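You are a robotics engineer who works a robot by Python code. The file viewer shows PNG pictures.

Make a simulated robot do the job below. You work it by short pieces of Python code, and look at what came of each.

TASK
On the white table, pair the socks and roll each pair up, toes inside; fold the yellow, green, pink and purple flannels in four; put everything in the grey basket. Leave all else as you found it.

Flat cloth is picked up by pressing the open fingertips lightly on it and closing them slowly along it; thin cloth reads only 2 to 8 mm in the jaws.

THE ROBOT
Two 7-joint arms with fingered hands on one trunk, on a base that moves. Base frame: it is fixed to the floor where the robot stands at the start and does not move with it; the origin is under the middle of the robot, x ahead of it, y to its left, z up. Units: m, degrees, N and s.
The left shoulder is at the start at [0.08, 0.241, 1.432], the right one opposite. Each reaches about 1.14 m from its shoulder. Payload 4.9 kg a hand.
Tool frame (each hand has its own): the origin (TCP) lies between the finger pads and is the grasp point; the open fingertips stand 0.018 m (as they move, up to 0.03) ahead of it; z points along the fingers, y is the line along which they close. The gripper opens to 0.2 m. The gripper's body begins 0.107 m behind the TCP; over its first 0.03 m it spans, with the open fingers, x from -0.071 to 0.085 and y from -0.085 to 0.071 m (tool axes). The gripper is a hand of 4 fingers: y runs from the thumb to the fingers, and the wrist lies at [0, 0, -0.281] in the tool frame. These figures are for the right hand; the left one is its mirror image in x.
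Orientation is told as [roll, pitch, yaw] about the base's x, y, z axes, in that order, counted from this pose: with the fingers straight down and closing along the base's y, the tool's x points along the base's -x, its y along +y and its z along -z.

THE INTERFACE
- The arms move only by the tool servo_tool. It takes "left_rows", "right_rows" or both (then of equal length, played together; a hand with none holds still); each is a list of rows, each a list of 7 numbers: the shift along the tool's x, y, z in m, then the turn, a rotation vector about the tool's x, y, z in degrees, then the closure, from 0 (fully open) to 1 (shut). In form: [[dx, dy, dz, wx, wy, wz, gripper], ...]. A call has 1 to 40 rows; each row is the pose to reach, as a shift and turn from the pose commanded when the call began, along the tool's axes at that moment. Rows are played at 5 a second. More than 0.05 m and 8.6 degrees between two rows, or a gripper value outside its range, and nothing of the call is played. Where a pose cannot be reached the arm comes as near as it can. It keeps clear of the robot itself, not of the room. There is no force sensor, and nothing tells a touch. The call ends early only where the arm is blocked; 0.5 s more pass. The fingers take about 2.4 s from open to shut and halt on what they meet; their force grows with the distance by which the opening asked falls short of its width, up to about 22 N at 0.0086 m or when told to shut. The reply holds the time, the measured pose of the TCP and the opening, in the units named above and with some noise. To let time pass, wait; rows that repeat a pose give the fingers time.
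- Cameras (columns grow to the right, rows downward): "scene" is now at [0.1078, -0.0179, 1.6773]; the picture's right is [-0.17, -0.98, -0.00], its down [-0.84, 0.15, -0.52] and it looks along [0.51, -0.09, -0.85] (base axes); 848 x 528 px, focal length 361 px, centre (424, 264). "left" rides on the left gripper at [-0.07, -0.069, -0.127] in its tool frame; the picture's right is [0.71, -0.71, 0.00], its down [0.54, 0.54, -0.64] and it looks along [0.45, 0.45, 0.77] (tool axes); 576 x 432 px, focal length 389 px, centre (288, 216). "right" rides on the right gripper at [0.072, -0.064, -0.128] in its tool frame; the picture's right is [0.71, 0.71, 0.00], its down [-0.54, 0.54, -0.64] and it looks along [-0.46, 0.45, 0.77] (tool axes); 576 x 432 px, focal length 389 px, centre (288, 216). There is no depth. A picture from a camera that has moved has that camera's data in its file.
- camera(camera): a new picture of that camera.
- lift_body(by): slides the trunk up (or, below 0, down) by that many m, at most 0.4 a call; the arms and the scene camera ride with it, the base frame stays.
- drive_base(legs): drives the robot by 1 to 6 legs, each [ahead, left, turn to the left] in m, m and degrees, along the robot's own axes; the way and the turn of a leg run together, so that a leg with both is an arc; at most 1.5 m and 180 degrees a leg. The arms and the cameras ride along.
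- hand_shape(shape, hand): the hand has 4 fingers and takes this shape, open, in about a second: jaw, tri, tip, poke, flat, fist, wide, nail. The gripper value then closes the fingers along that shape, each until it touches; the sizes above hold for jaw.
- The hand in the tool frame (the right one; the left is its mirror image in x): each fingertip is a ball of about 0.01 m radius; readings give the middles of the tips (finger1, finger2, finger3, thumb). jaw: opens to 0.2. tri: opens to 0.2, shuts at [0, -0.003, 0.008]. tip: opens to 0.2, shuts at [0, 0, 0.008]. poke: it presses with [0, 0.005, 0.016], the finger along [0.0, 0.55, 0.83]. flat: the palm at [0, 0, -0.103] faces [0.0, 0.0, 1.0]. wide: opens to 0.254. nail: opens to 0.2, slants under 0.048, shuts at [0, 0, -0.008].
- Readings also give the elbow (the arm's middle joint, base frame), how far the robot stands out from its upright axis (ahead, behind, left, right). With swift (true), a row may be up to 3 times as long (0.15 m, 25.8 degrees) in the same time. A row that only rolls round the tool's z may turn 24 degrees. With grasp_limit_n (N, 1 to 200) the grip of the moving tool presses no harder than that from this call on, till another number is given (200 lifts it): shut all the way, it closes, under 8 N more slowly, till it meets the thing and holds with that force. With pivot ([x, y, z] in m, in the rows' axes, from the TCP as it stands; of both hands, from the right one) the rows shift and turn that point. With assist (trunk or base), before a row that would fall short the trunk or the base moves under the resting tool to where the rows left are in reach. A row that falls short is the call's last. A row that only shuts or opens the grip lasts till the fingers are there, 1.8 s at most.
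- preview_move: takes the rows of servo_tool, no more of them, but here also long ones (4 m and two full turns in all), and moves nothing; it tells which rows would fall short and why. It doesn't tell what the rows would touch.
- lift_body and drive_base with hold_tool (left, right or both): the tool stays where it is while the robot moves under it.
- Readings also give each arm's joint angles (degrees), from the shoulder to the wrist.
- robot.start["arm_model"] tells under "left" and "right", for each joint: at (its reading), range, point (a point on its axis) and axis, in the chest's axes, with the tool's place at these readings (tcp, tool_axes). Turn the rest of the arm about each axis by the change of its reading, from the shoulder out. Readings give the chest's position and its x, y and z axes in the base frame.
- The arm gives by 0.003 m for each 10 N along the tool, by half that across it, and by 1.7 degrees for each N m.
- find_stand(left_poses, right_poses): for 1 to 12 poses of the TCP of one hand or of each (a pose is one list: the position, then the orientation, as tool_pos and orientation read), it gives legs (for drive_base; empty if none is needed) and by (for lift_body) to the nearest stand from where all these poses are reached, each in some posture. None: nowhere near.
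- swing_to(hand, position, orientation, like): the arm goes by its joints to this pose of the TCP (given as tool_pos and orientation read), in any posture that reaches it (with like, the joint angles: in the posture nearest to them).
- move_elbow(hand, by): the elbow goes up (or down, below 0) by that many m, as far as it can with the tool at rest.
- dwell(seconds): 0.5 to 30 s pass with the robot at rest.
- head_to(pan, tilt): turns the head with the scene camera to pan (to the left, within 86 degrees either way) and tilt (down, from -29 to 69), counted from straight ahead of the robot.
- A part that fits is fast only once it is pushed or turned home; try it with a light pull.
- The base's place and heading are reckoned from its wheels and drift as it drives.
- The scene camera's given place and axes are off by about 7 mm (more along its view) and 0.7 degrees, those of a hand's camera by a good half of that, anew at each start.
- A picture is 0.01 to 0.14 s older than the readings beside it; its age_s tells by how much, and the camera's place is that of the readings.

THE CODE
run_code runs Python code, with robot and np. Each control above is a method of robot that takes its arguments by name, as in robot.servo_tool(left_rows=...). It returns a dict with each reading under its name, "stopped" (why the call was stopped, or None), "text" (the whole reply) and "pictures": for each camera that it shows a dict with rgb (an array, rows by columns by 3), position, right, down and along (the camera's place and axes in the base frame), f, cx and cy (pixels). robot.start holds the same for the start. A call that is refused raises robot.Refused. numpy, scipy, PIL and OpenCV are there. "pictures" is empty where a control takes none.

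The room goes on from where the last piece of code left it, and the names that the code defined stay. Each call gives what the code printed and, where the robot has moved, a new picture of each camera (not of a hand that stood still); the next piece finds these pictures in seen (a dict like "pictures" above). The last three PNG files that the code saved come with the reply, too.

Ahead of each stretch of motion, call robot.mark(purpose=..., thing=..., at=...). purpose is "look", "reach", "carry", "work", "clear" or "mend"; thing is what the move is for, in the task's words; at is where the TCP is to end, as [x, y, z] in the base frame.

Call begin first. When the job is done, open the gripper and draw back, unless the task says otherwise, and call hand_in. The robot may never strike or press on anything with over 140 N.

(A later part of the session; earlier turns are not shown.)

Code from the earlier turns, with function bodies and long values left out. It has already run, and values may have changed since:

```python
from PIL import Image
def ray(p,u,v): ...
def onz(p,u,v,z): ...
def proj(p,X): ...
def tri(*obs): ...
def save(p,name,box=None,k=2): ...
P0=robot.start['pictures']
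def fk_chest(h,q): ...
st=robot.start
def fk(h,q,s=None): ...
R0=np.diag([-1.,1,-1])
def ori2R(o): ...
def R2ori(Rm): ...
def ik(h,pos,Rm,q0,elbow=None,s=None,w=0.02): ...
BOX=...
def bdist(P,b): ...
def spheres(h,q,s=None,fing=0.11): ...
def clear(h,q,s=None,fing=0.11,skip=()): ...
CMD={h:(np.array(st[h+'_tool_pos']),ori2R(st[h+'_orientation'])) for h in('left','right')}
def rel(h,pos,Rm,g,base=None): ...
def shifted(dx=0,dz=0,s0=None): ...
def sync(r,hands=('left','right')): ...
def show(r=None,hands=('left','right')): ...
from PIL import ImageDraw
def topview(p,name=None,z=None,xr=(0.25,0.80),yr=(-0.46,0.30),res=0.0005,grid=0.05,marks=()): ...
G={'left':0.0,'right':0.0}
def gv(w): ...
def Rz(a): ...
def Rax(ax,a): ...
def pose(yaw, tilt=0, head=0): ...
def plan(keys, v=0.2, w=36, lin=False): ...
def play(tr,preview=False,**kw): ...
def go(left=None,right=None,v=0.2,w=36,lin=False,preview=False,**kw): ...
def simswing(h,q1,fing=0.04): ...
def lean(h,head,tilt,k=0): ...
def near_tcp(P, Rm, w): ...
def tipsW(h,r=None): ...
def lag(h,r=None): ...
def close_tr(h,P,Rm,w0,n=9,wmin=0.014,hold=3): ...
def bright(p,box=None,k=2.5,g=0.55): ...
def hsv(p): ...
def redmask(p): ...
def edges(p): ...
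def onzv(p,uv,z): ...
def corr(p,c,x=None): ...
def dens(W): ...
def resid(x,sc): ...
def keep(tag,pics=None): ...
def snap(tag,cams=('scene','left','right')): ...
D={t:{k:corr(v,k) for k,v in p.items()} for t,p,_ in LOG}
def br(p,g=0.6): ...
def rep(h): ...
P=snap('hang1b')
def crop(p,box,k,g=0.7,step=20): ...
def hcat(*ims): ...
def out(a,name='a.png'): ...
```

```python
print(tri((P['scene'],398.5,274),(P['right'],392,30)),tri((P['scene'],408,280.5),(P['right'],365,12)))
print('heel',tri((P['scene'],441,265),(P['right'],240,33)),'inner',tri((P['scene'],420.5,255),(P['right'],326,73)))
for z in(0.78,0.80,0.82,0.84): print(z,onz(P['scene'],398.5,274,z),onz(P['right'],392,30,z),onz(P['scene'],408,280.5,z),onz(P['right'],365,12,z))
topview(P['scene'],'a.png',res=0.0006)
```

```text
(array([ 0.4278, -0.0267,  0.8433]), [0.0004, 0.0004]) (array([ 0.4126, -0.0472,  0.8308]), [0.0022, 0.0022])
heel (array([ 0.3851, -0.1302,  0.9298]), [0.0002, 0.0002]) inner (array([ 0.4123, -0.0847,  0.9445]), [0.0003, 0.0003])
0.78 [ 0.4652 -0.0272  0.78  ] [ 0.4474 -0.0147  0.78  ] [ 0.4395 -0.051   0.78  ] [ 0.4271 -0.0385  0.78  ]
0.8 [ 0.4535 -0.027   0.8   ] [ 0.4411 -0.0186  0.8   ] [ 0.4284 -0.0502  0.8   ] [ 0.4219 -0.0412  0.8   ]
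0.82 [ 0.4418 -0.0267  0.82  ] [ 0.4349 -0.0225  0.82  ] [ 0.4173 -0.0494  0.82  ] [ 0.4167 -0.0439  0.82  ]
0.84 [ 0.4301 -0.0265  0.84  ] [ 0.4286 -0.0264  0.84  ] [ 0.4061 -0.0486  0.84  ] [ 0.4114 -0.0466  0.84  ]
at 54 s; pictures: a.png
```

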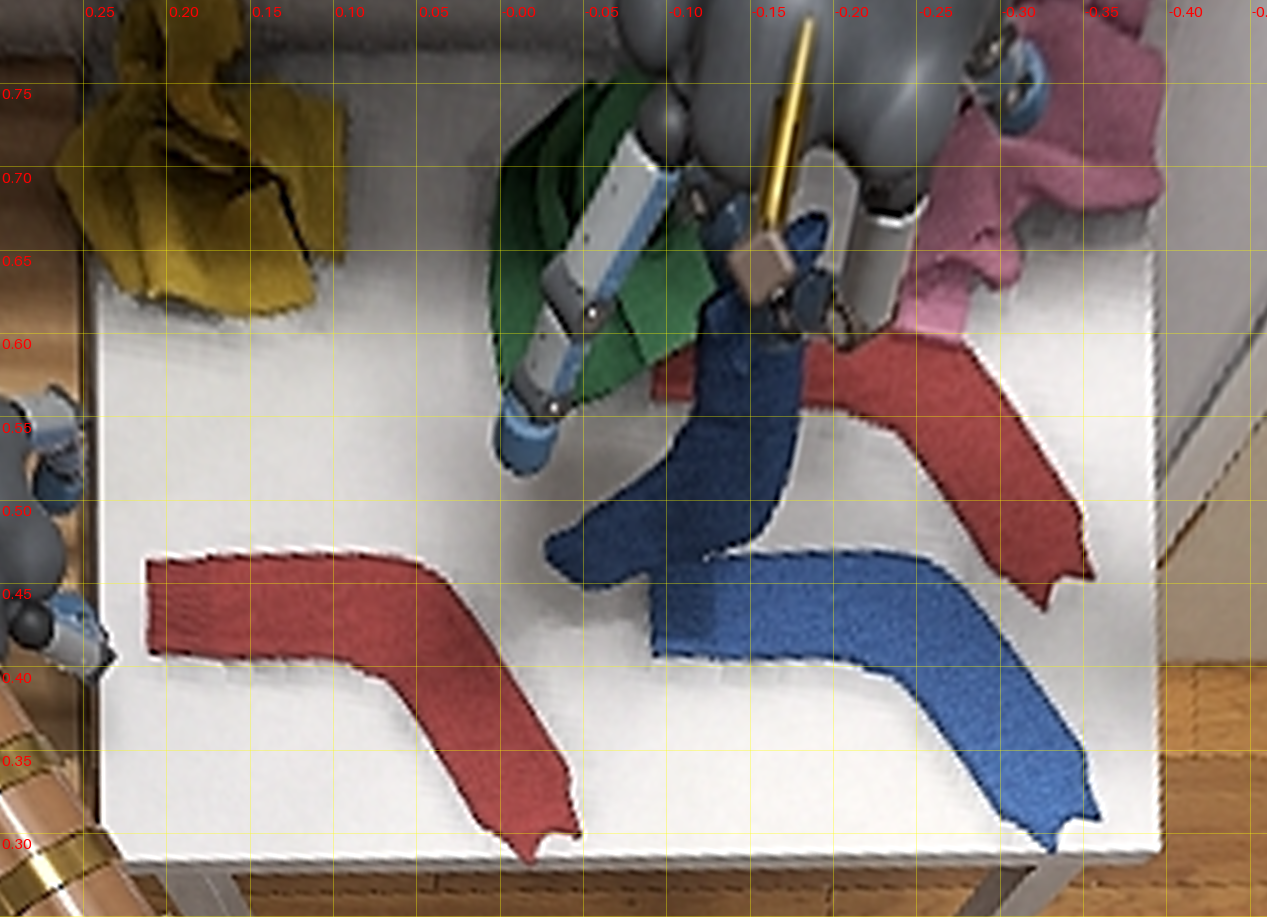

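```python
robot.mark(purpose='carry',thing='blue sock',at=[0.45,-0.235,0.925])
Rt=pose(-56.5,20,33.5)
r=go(right=[((0.468,-0.146,1.0),Rt,None),((0.468,-0.152,0.982),None,None,0.5),((0.452,-0.235,0.925),None,None)],v=0.07)
rep('right');P=snap('lay1',('scene','right'))
topview(br(P['right']),'a.png',xr=(0.28,0.58),yr=(-0.40,0.02),res=0.0005)
```

```text
right lag [-1.2  0.4  0.8] tipz [0.9198 0.9261 0.9246 0.918 ] open 0.0198 [[0.1163, -0.0001, 0.0063], [0.0003, 0.0093, 0.0031], [-0.1295, -0.0004, 0.0011], [-0.0001, -0.0121, 0.0039]]
at 58 s; pictures: scene, right, a.png
```

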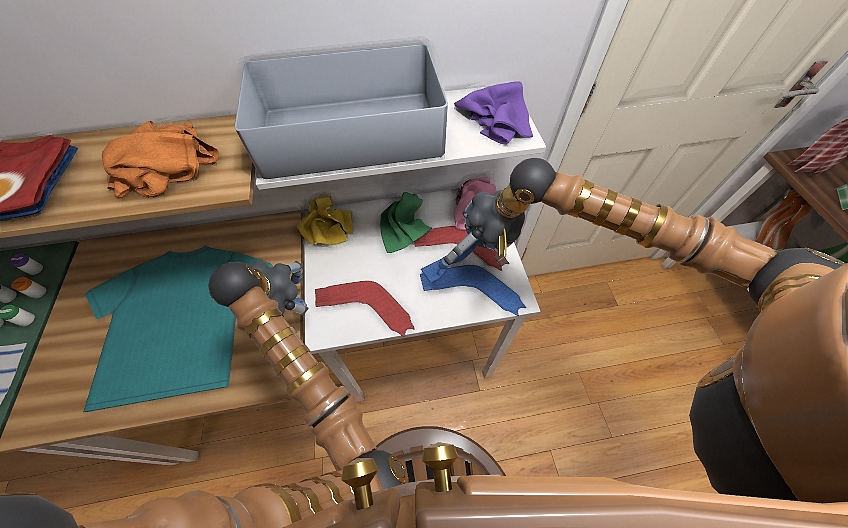

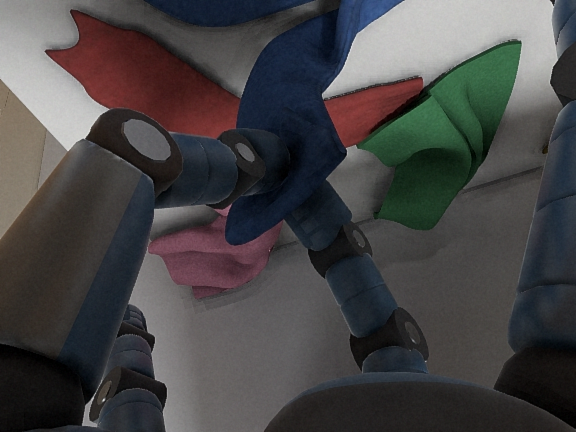

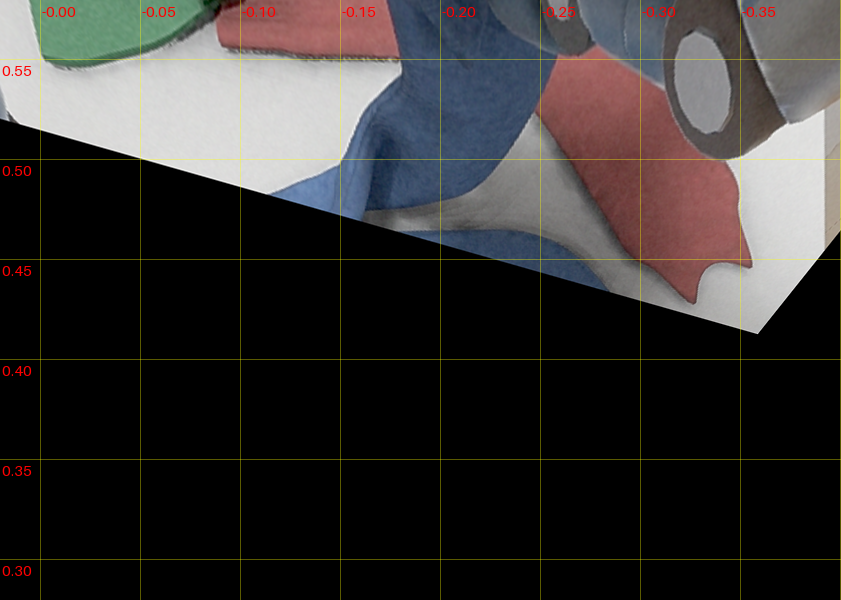

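```python
out(crop(P['scene'],(400,210,540,325),8))
```

```text
at 58 s; pictures: a.png
```

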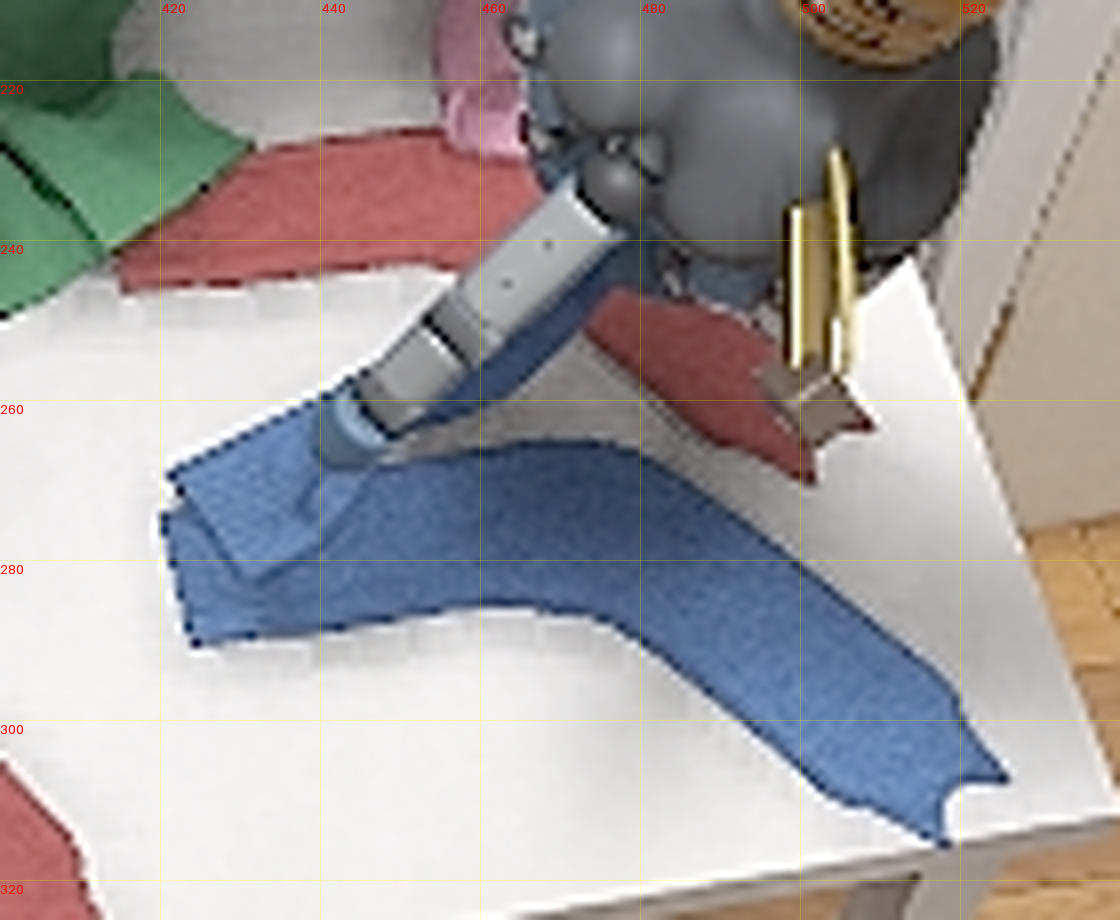

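```python
robot.mark(purpose='mend',thing='blue sock',at=[0.485,-0.14,1.005])
r=go(right=[((0.465,-0.175,0.99),pose(-42,23,28),None),((0.485,-0.14,1.005),pose(-25,27,22),None)],v=0.07)
print(clear('right',r['right_joint angles'],r,0.0,skip=('table',)),tipsW('right'))
robot.dwell(seconds=0.6)
P=snap('hang2',('scene','right'))
out(hcat(crop(P['scene'],(380,190,520,310),6),crop(P['right'],(200,0,460,200),2.7)))
```

```text
(0.038, 'palm', 'shelf') [[ 0.3897 -0.0861  0.9632]
 [ 0.4886 -0.1307  1.0054]
 [ 0.5917 -0.1973  1.044 ]
 [ 0.4818 -0.1495  0.9977]]
at 62 s; pictures: scene, right, a.png
```

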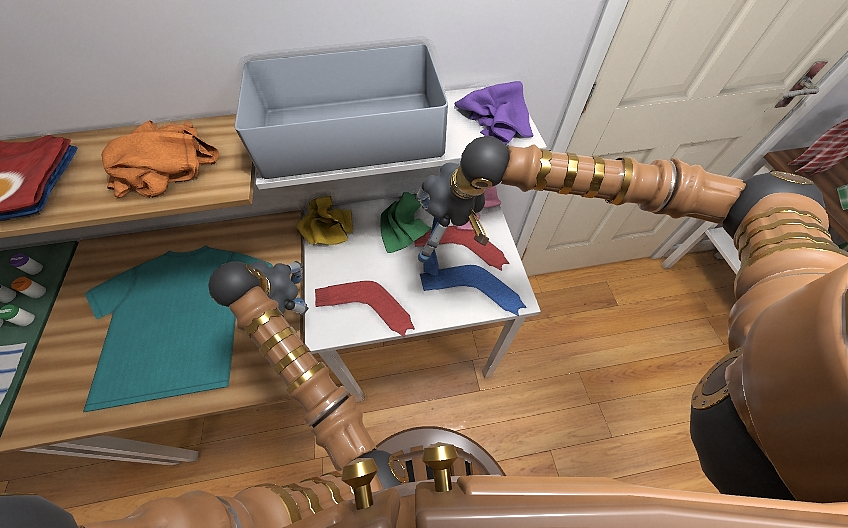

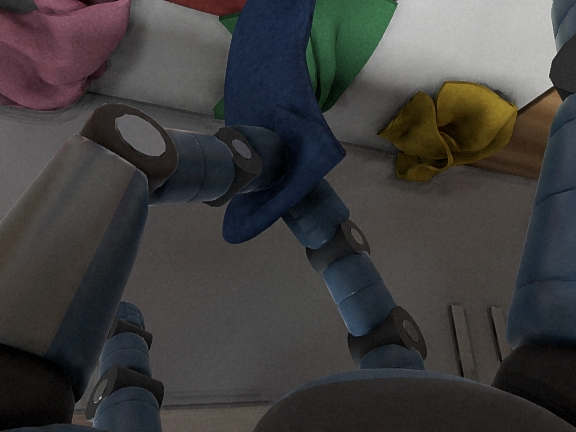

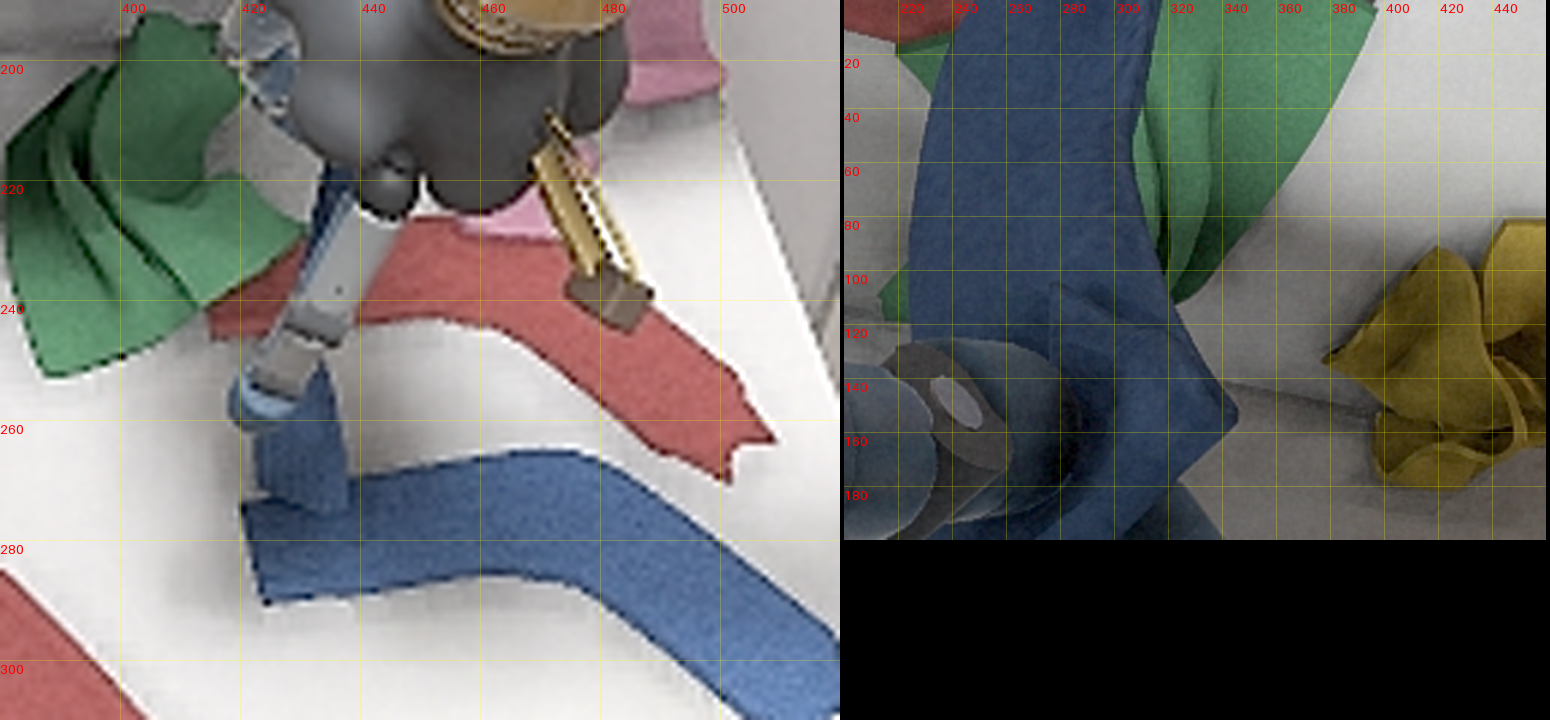

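```python
S0=corr(P0['scene'],'scene')
for u,v in((346,113),(381,146),(392,166),(398.5,175)):
    o,d=ray(S0,u,v);X=o+d*(0.492-o[0])/d[0];print(R0.T@(X-np.array(st['left_tool_pos'])))
rep('right')
```

```text
[ 0.     -0.0613 -0.1102]
[-0.     -0.0964 -0.0573]
[ 0.     -0.1078 -0.0213]
[-0.     -0.1156 -0.003 ]
right lag [-0.7  0.5  0.2] tipz [0.9632 1.0054 1.044  0.9977] open 0.0198 [[0.1163, -0.0001, 0.0063], [0.0003, 0.0093, 0.0031], [-0.128, -0.0004, 0.0012], [-0.0001, -0.0121, 0.0039]]
at 62 s; pictures: none, as the robot has not moved
```

```python
SHAPE={'left':'jaw','right':'tip'}
FR=np.array([0.01,0.04,0.11,0.145]);FK=np.array([[[.055,-.045],[.028,-.012],[.01,.008]],[[.070,-.046],[.054,-.014],[.04,.008]],[[.094,-.055],[.105,-.018],[.11,.008]],[[.112,-.072],[.134,-.038],[.145,-.012]]])
def hand_pts(h,g,shape=None):
    shape=shape or SHAPE[h];r=0.01+0.1*(1-g);P=[];
    for d in([1,0],[-1,0],[0,1],[0,-1]):
        rs=[r] if (shape=='jaw' or d[0]==0) else [0.145,0.117]
        for rr in rs:
            ch=np.vstack([[.058,-.11]]+[[np.interp(rr,FR,FK[:,j,0]),np.interp(rr,FR,FK[:,j,1])] for j in range(3)])
            for j in range(3):
                for a in np.linspace(0,1,5):
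                    q=ch[j]*(1-a)+ch[j+1]*a;P.append([d[0]*q[0],d[1]*q[0],q[1],0.014 if j<2 else 0.014-0.004*a,0 if (shape=='jaw' or d[0]==0) else 4])
        P.append([d[0]*0.048,d[1]*0.048,-0.135,0.03,1])
    s=1 if h=='right' else -1
    P+=[[0,0,-0.15,0.055,1],[0,0,-0.21,0.035,1],[0,0,-0.281,0.046,2],[s*0.075,-0.07,-0.135,0.017,3],[s*0.055,-0.052,-0.16,0.012,3]]
    return np.array(P)
NM=['finger','palm','wrist','cam','side']
BOX['table']=([0.283,-0.396,0.73],[0.78,0.243,0.7627]);BOX['wall']=([0.768,-2,0],[1.0,2,3])
BOX['wshelf']=([0.475,0.247,1.08],[0.78,1.3,1.13]);BOX['wtable']=([0.17,0.25,0.70],[0.78,1.1,0.765])
BOX.pop('basket',None)
BOX.update(bF=([0.535,-0.168,1.12],[0.545,0.232,1.25]),bB=([0.752,-0.168,1.12],[0.762,0.232,1.25]),bR=([0.535,-0.168,1.12],[0.762,-0.158,1.25]),bL=([0.535,0.222,1.12],[0.762,0.232,1.25]))
def hclear(h,pos,Rm,g,shape=None):
    P=hand_pts(h,g,shape);W=np.array(pos)+P[:,:3]@Rm.T;res={}
    for k,b in BOX.items():
        d=bdist(W,b)-P[:,3]
        if k in('table','wtable'): d=np.where(W[:,2]>0.70,np.where(bdist(W,b)>0,d,W[:,2]-b[1][2]-P[:,3]),d)
        i=d.argmin();res[k]=(round(float(d[i]),3),NM[int(P[i,4])])
    return res
def hh(a,b):
    A=hand_pts('left',a[2]);B=hand_pts('right',b[2]);WA=a[0]+A[:,:3]@a[1].T;WB=b[0]+B[:,:3]@b[1].T
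    return float((np.linalg.norm(WA[:,None]-WB[None],axis=2)-A[:,3][:,None]-B[:,3][None]).min())
def check(tr):
    worst={}
    n=len(next(iter(tr.values())))
    for i in range(n):
        cur={h:(tr[h][i] if h in tr else (*CMD[h],G[h])) for h in('left','right')}
        for h in tr:
            for k,(d,nm) in hclear(h,*cur[h]).items():
                if d<worst.get((h,k),(9,))[0]: worst[(h,k)]=(d,nm,i)
        d=round(hh(cur['left'],cur['right']),3)
        if d<worst.get(('both','hands'),(9,))[0]: worst[('both','hands')]=(d,'',i)
    return {k:v for k,v in worst.items() if v[0]<0.025}
_play=play
def play(tr,preview=False,margin=0.005,**kw):
    c=check(tr)
    if c: print('near:',c)
    if not preview:
        for (h,k),(d,nm,i) in c.items():
            if (k=='table' and d<-0.012) or (k!='table' and d<margin): raise RuntimeError('too near, not played')
    return _play(tr,preview,**kw)
print(hclear('right',*CMD['right'],1.0))
for t,hd in((35,30),(45,30),(45,45),(55,45),(55,60)):
    print(t,hd,hclear('right',(0.48,-0.105,1.015),pose(-33,t,hd),1.0)['shelf'])
```

```text
{'shelf': (-0.014, 'side'), 'wshelf': (0.333, 'finger'), 'wall': (0.157, 'side'), 'table': (0.193, 'side'), 'wtable': (0.376, 'side'), 'bF': (0.018, 'side'), 'bB': (0.157, 'side'), 'bR': (0.018, 'side'), 'bL': (0.316, 'finger')}
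35 30 (-0.012, 'side')
45 30 (-0.006, 'side')
45 45 (0.007, 'side')
55 45 (0.016, 'side')
55 60 (0.029, 'side')
at 62 s; pictures: none, as the robot has not moved
```

```python
robot.mark(purpose='mend',thing='blue sock',at=[0.48,-0.11,1.02])
tr=plan({'right':[((0.465,-0.135,1.008),pose(-29,38,45),None),((0.48,-0.11,1.02),pose(-33,55,55),None)]},v=0.06,w=25)
print([hclear('right',*x)['shelf'][0] for x in tr['right']])
r=play(tr,margin=-0.015);show(hands=('right',))
robot.dwell(seconds=0.5)
P=snap('hang3',('scene','right','left'))
out(crop(P['scene'],(380,190,520,310),7))
```

```text
[-0.01, -0.003, 0.002, 0.007, 0.013, 0.016, 0.019, 0.022]
near: {('right', 'shelf'): (-0.01, 'side', 0)}
t 64.1 stopped None
right [0.4795, -0.1096, 1.021] [54.9, -1.4, -33.9] open 0.0 q [73.8, 58.2, -106.4, 119.9, 61.8, -38.5, -10.5] elb [0.051, -0.59, 1.186]
at 65 s; pictures: scene, right, a.png
```

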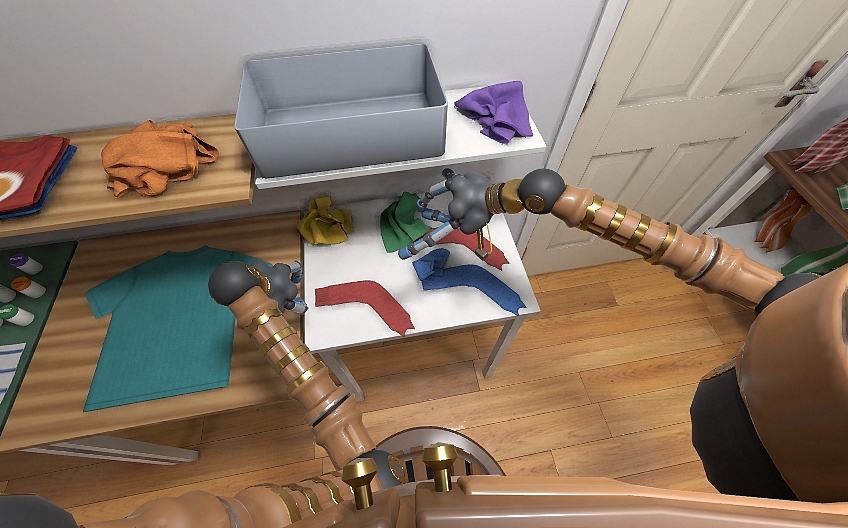

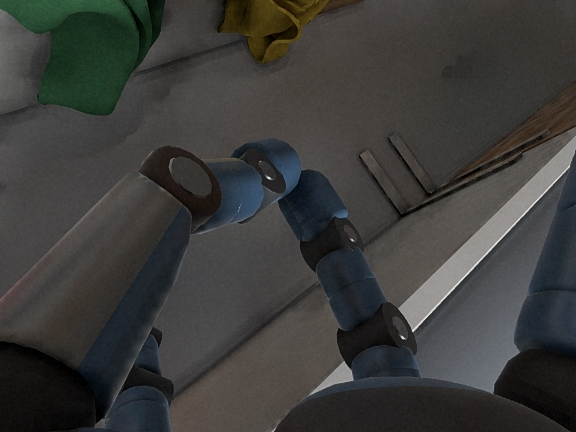

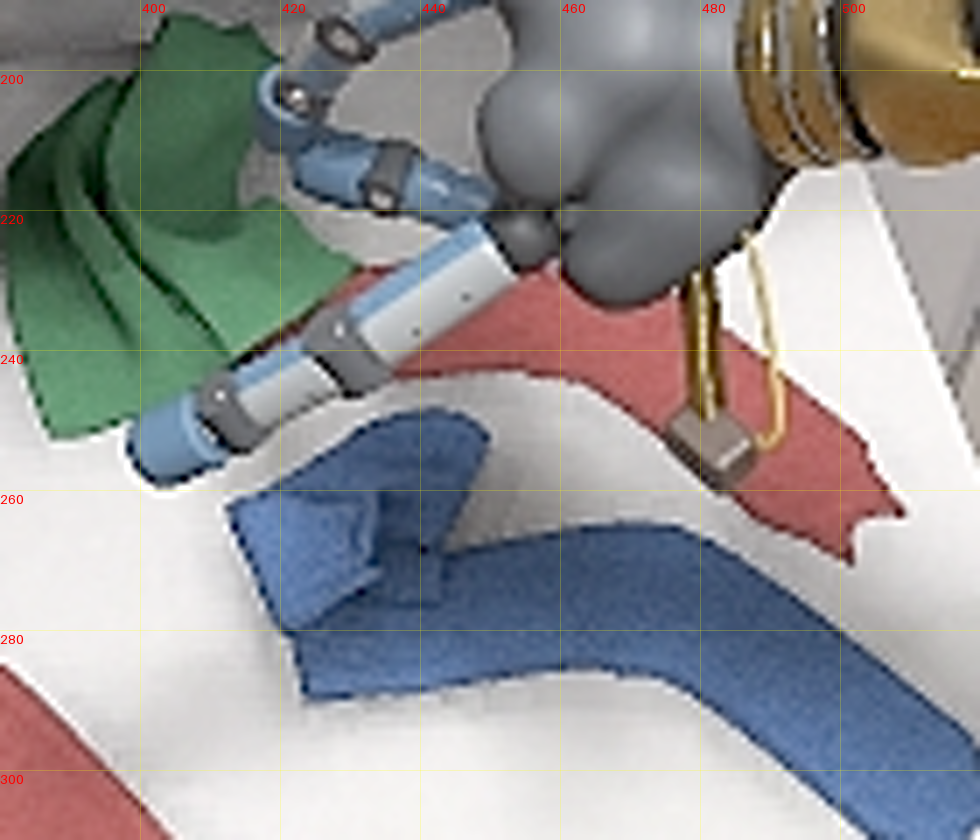

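```python
robot.mark(purpose='mend',thing='blue sock',at=[0.42,-0.11,0.87])
r=go(right=[((0.42,-0.12,0.95),pose(-50,25,45),gv(0.05)),((0.42,-0.11,0.87),pose(-60),gv(0.08))],grasp_limit_n=200)
P=snap('heap1',('scene','right'))
topview(br(P['right']),'a.png',z=0.775,xr=(0.38,0.58),yr=(-0.24,0.0),res=0.0003,grid=0.02)
```

```text
at 67 s; pictures: scene, right, a.png
```

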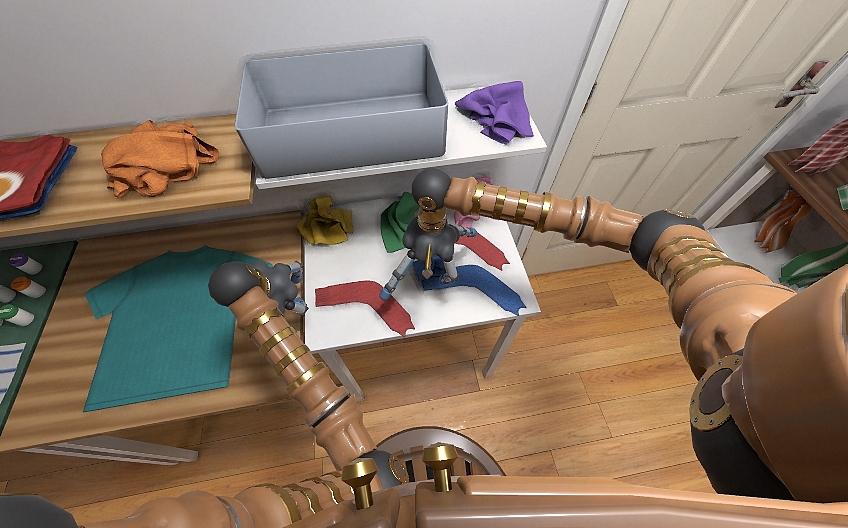

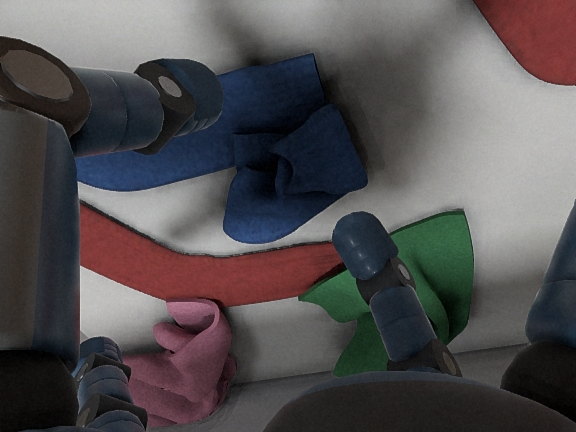

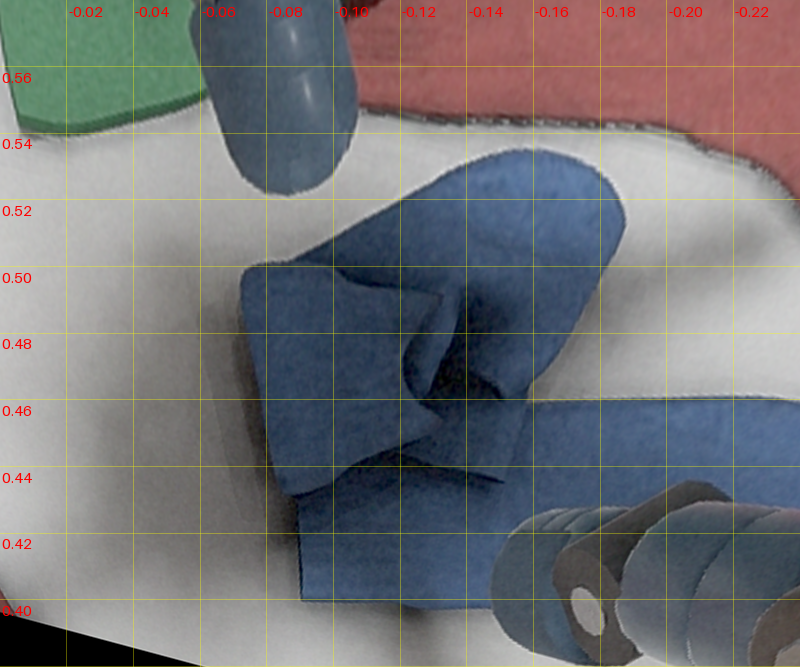

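```python
ZP=0.7775   # TCP height for an upright, lightly pressed pinch
def close_tip(h,w0,step=0.006,hold=2):
    p,Rm=CMD[h];n=int(np.ceil(w0/step));return [(p,Rm,gv(w)) for w in np.linspace(w0,0,n+1)[1:]]+[(p,Rm,1.0)]*hold
robot.mark(purpose='mend',thing='blue sock',at=[0.479,-0.083,ZP])
r=go(right=[((0.465,-0.085,0.815),pose(5),gv(0.038)),((0.479,-0.083,0.795),None,None),((0.479,-0.083,ZP),None,None,0.6)],v=0.1,w=42)
rep('right');snap('t4',('right',))
r=play({'right':close_tip('right',0.038)})
rep('right');snap('s4',('right',))
out(np.hstack([bright(D[t]['right'],(150,30,450,300),2.4) for t in('t4','s4')]),'b.png')
```

```text
near: {('right', 'shelf'): (0.011, 'wrist', 9), ('right', 'table'): (-0.003, 'finger', 12), ('right', 'bF'): (0.024, 'wrist', 8)}
right lag [-0.8  0.2  4.2] tipz [0.7937 0.7736 0.7944 0.775 ] open 0.038 [[0.1437, 0.0002, -0.012], [-0.0004, 0.0295, 0.0079], [-0.1462, -0.0001, -0.0127], [-0.0002, -0.0272, 0.0069]]
near: {('right', 'shelf'): (0.022, 'wrist', 0), ('right', 'table'): (-0.003, 'finger', 0)}
right lag [0.  1.7 2.8] tipz [0.7734 0.7788 0.7776 0.7765] open 0.0182 [[0.1167, 0.0004, 0.0057], [-0.0002, 0.0067, 0.0015], [-0.1202, 0.0002, 0.004], [0.0001, -0.0125, 0.0038]]
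at 73 s; pictures: scene, right, b.png
```

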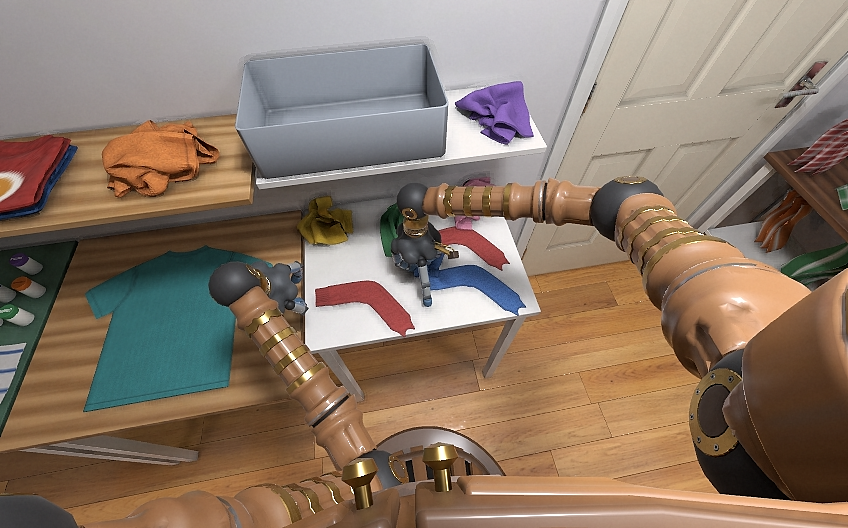

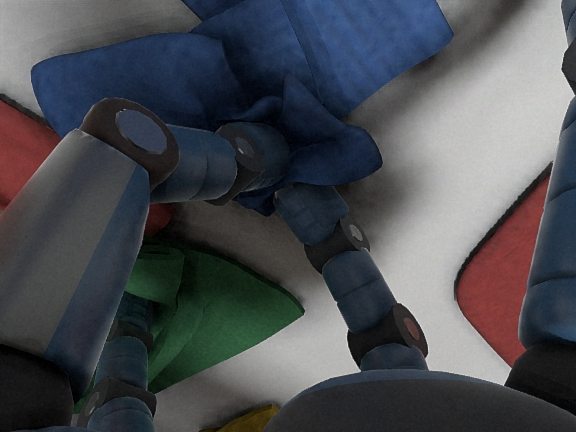

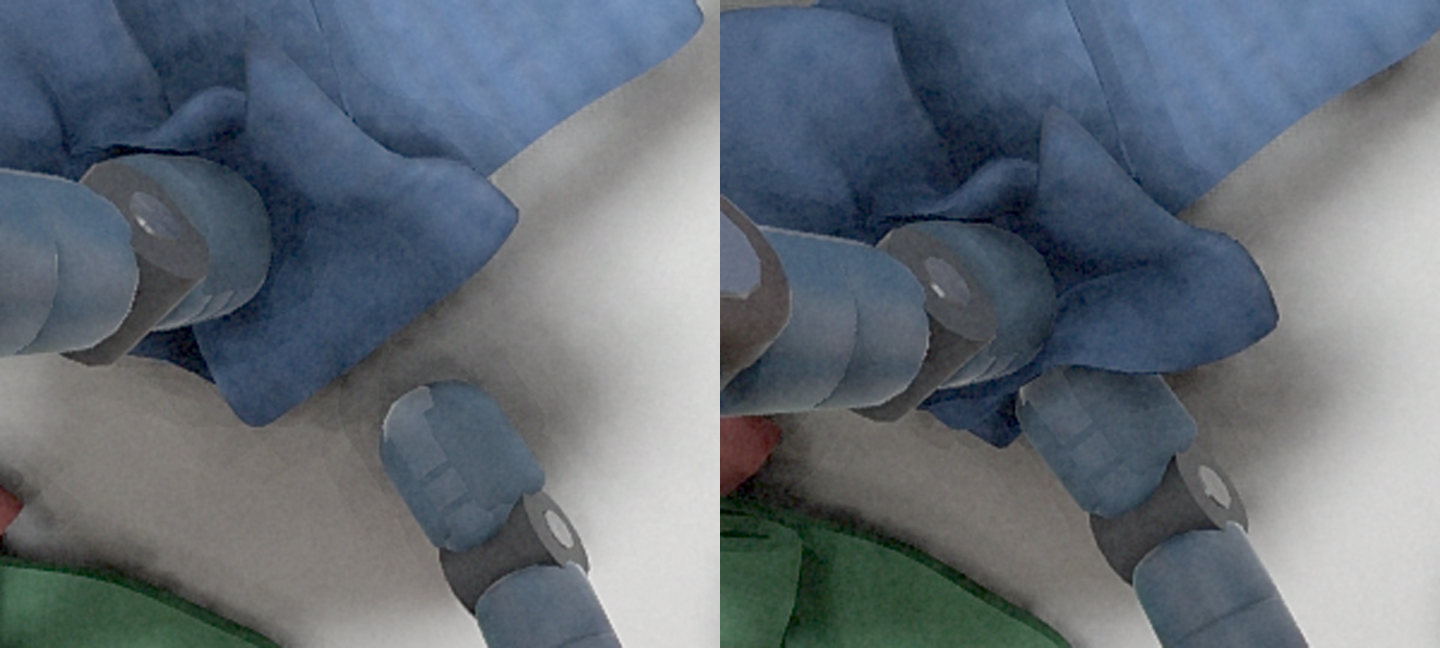

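```python
robot.mark(purpose='mend',thing='blue sock',at=[0.41,-0.07,0.93])
r=go(right=[((0.472,-0.08,0.795),None,None,0.6),((0.41,-0.07,0.93),pose(-25),None)],v=0.1)
rep('right');P=snap('l4',('scene','right'))
out(crop(P['scene'],(370,190,520,320),7))
```

```text
near: {('right', 'shelf'): (0.017, 'wrist', 2), ('right', 'table'): (0.001, 'finger', 0)}
right lag [-0.5  1.   0.6] tipz [0.9251 0.9291 0.9247 0.9268] open 0.0182 [[0.1163, 0.0004, 0.0057], [-0.0002, 0.0067, 0.0015], [-0.1161, -0.0003, 0.0057], [0.0001, -0.0125, 0.0038]]
at 76 s; pictures: scene, right, a.png
```

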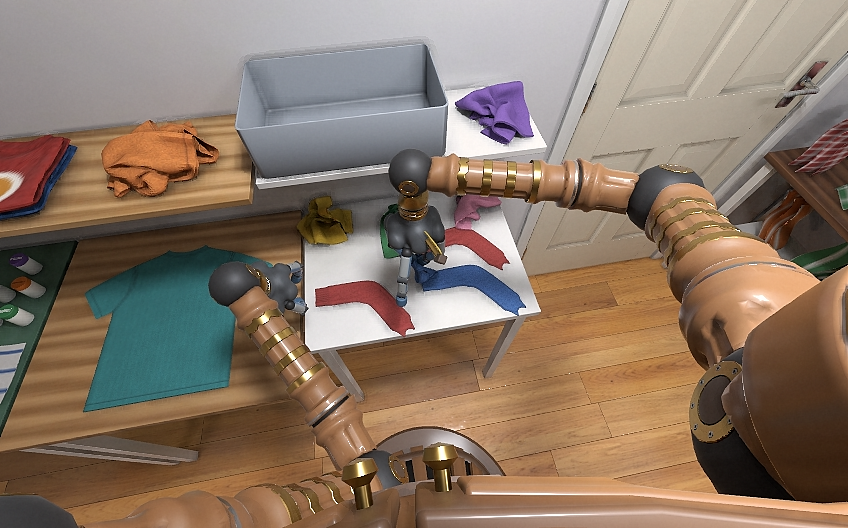

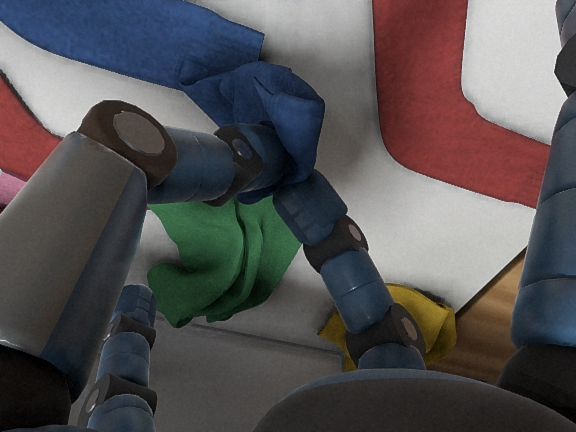

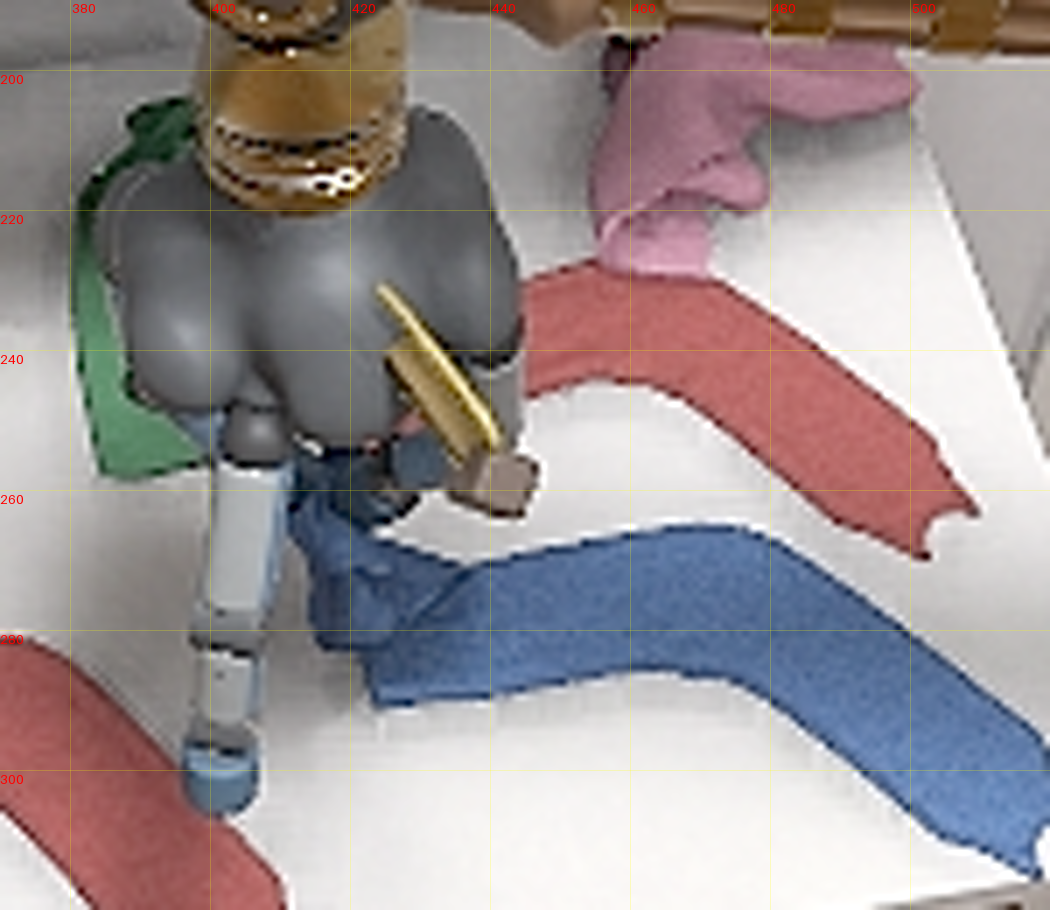

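```python
robot.mark(purpose='mend',thing='blue sock',at=[0.40,-0.08,1.02])
r=go(left=[((0.42,0.20,0.88),lean('left',-80,35),None)],right=[((0.40,-0.08,1.02),pose(-56),None)],v=0.1)
show();robot.dwell(seconds=0.5)
P=snap('l5')
out(hcat(crop(P['scene'],(360,190,490,310),6),bright(P['left'],None,1.6)[::-1,::-1]))
```

```text
t 79.9 stopped None
left [0.4197, 0.2008, 0.8799] [26.5, 23.8, 150.5] open 0.0604 q [-101.6, -23.7, 98.5, 105.3, 57.3, -93.3, -109.0] elb [-0.013, 0.414, 1.025]
right [0.3994, -0.0784, 1.0203] [-0.3, -0.1, -55.8] open 0.0182 q [38.6, 67.0, -91.3, 115.6, 68.5, -98.9, 41.5] elb [0.256, -0.466, 1.2561]
at 81 s; pictures: scene, right, left, a.png
```

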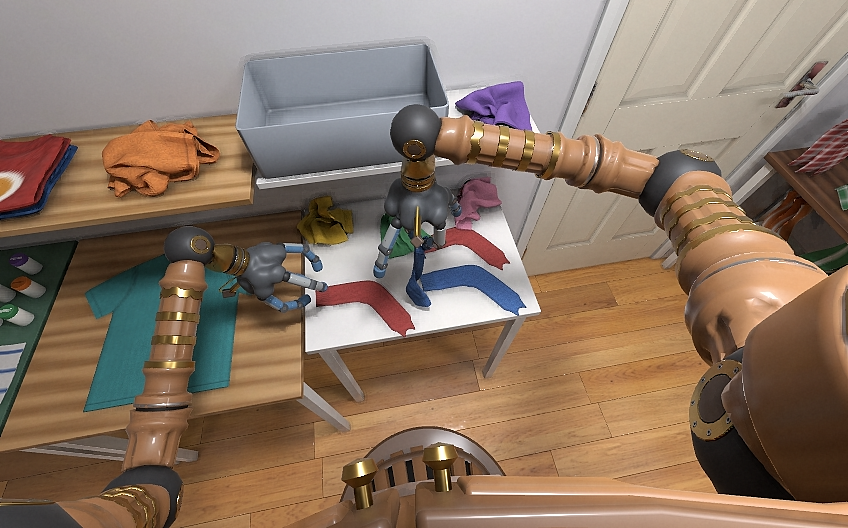

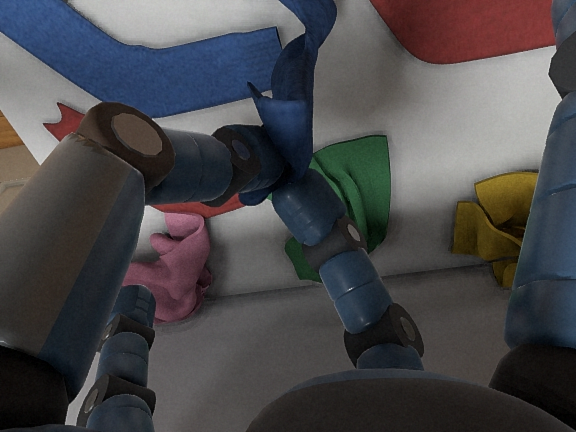

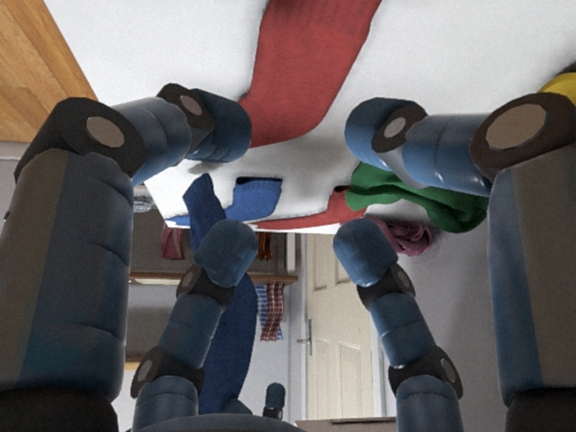

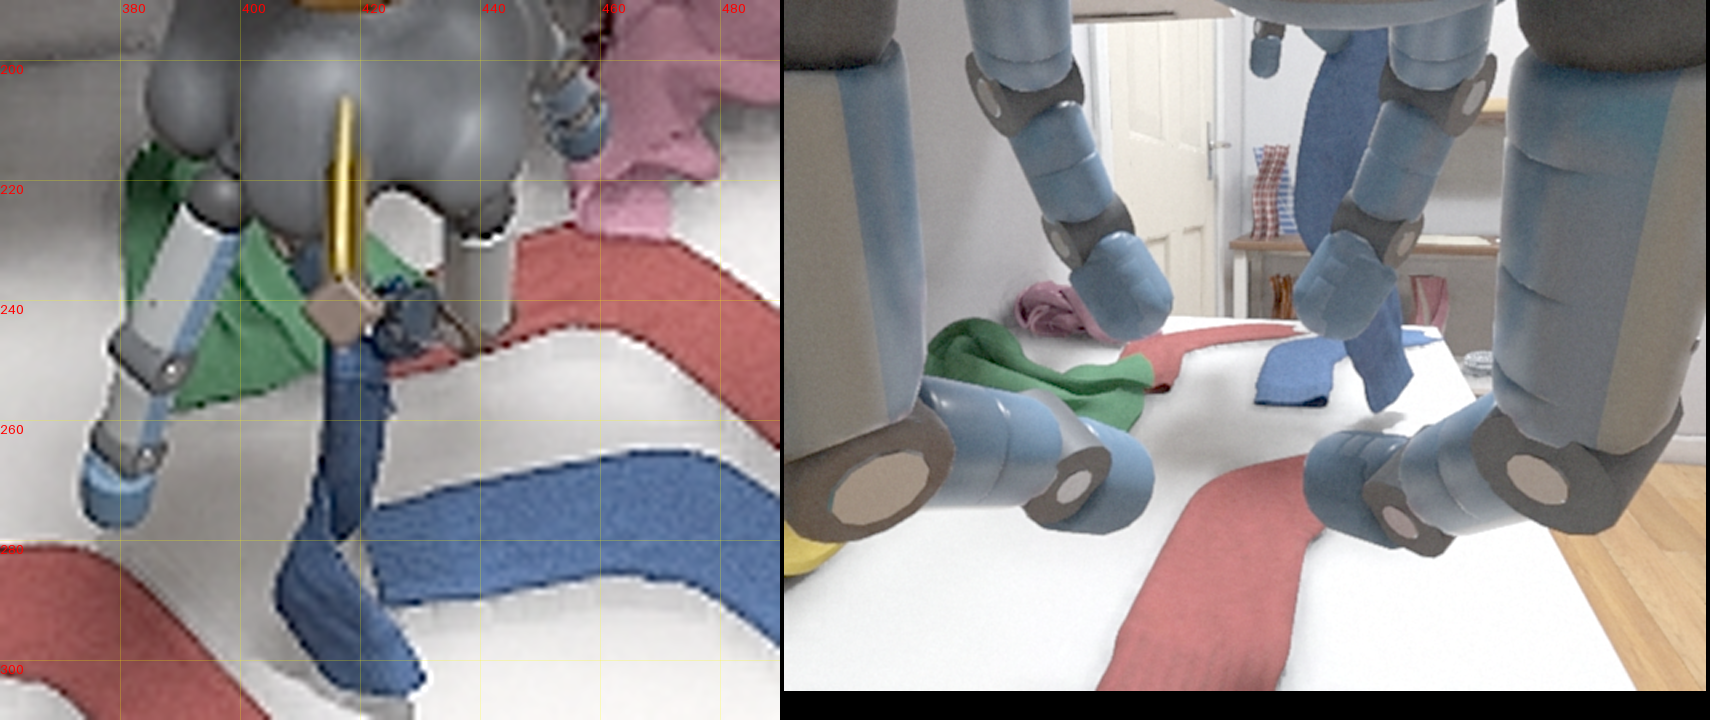

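```python
robot.mark(purpose='carry',thing='blue sock',at=[0.485,-0.15,0.95])
r=go(right=[((0.485,-0.015,1.025),pose(-88,27,0),None),((0.49,-0.07,0.985),None,None),((0.485,-0.15,0.95),None,None)],v=0.08,w=25)
rep('right');P=snap('l6')
out(hcat(crop(P['scene'],(370,190,500,310),6),bright(P['left'],None,1.6)[::-1,::-1]))
```

```text
near: {('right', 'shelf'): (0.006, 'finger', 7), ('right', 'bF'): (0.018, 'finger', 7)}
right lag [-1.   0.9  0.4] tipz [0.9433 0.9521 0.9474 0.9413] open 0.0182 [[0.1163, 0.0004, 0.0057], [0.0006, 0.0077, 0.002], [-0.1161, -0.0003, 0.0057], [0.0001, -0.0125, 0.0038]]
at 86 s; pictures: scene, right, a.png
```

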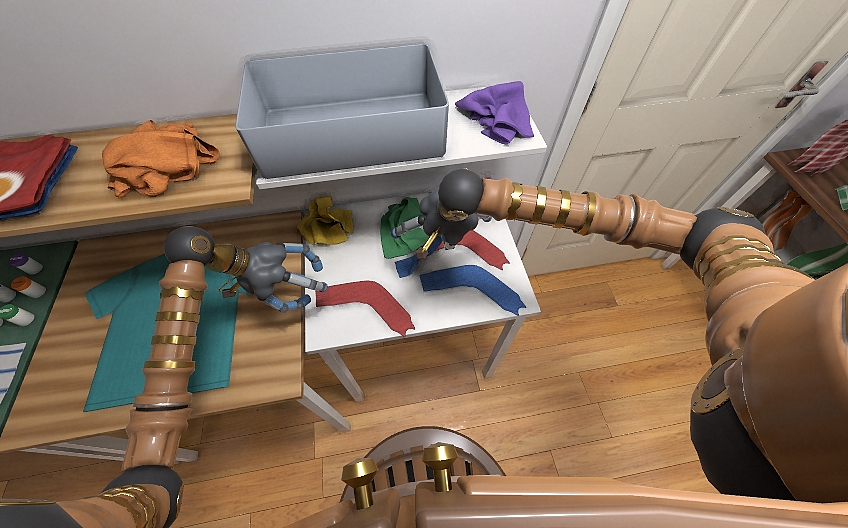

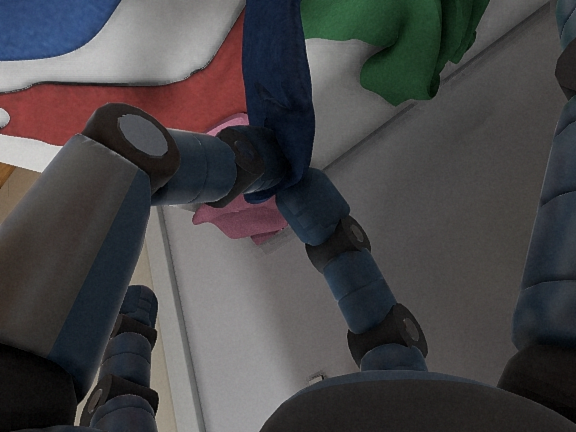

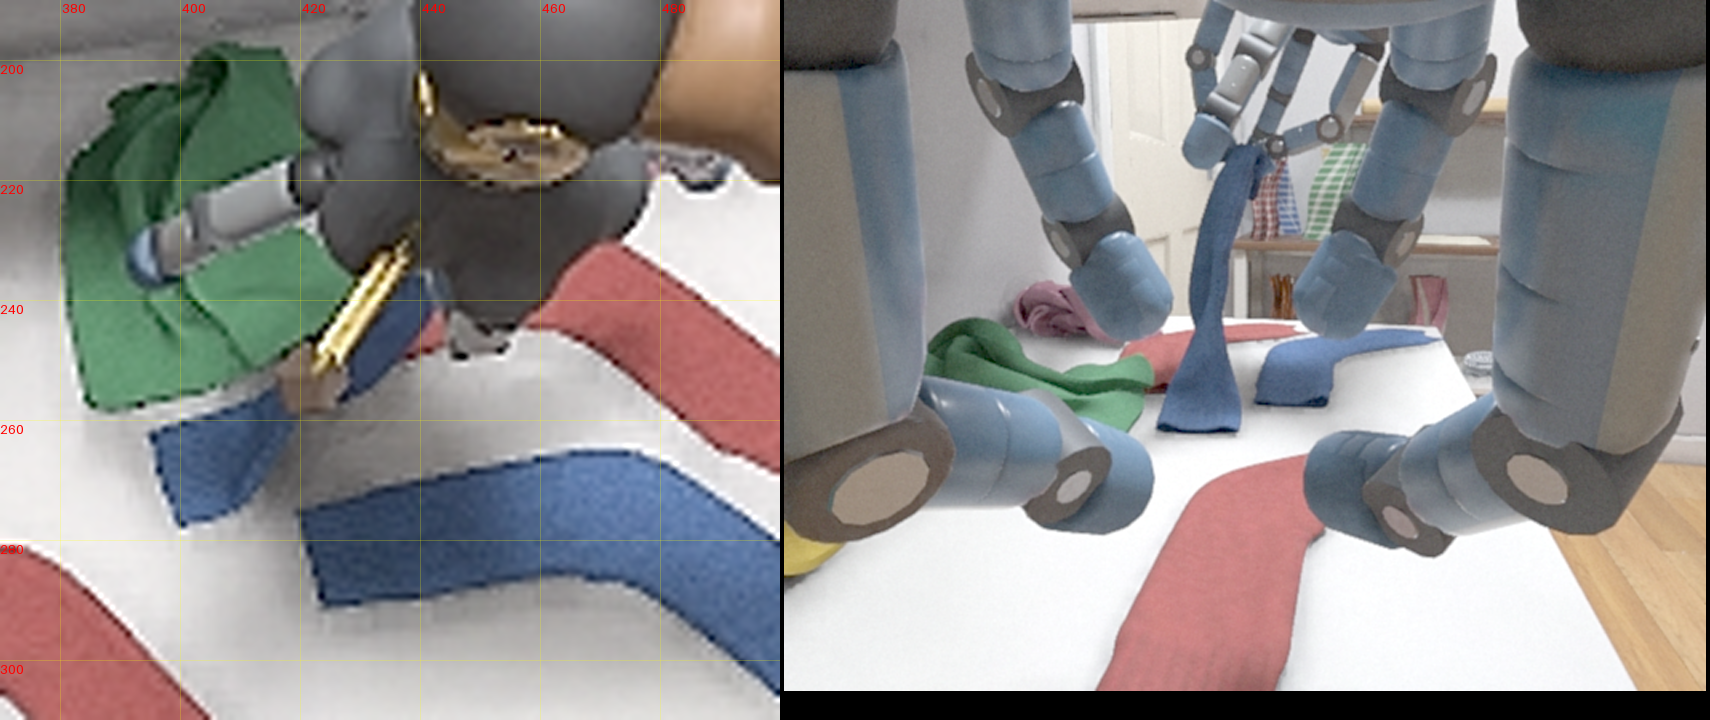

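```python
robot.mark(purpose='carry',thing='blue sock',at=[0.385,-0.20,0.95])
r=go(right=[((0.385,-0.20,0.95),pose(-85,12,0),None)],v=0.07,w=25)
rep('right');P=snap('l7')
out(hcat(crop(P['scene'],(390,210,530,320),6),bright(P['left'],(100,120,400,380),2.5)[::-1,::-1]))
```

```text
right lag [-0.8  0.2  0.9] tipz [0.9436 0.9505 0.9471 0.9446] open 0.0182 [[0.1163, 0.0004, 0.0057], [0.0006, 0.0077, 0.002], [-0.1161, -0.0003, 0.0057], [0.0001, -0.0125, 0.0038]]
at 88 s; pictures: scene, right, a.png
```

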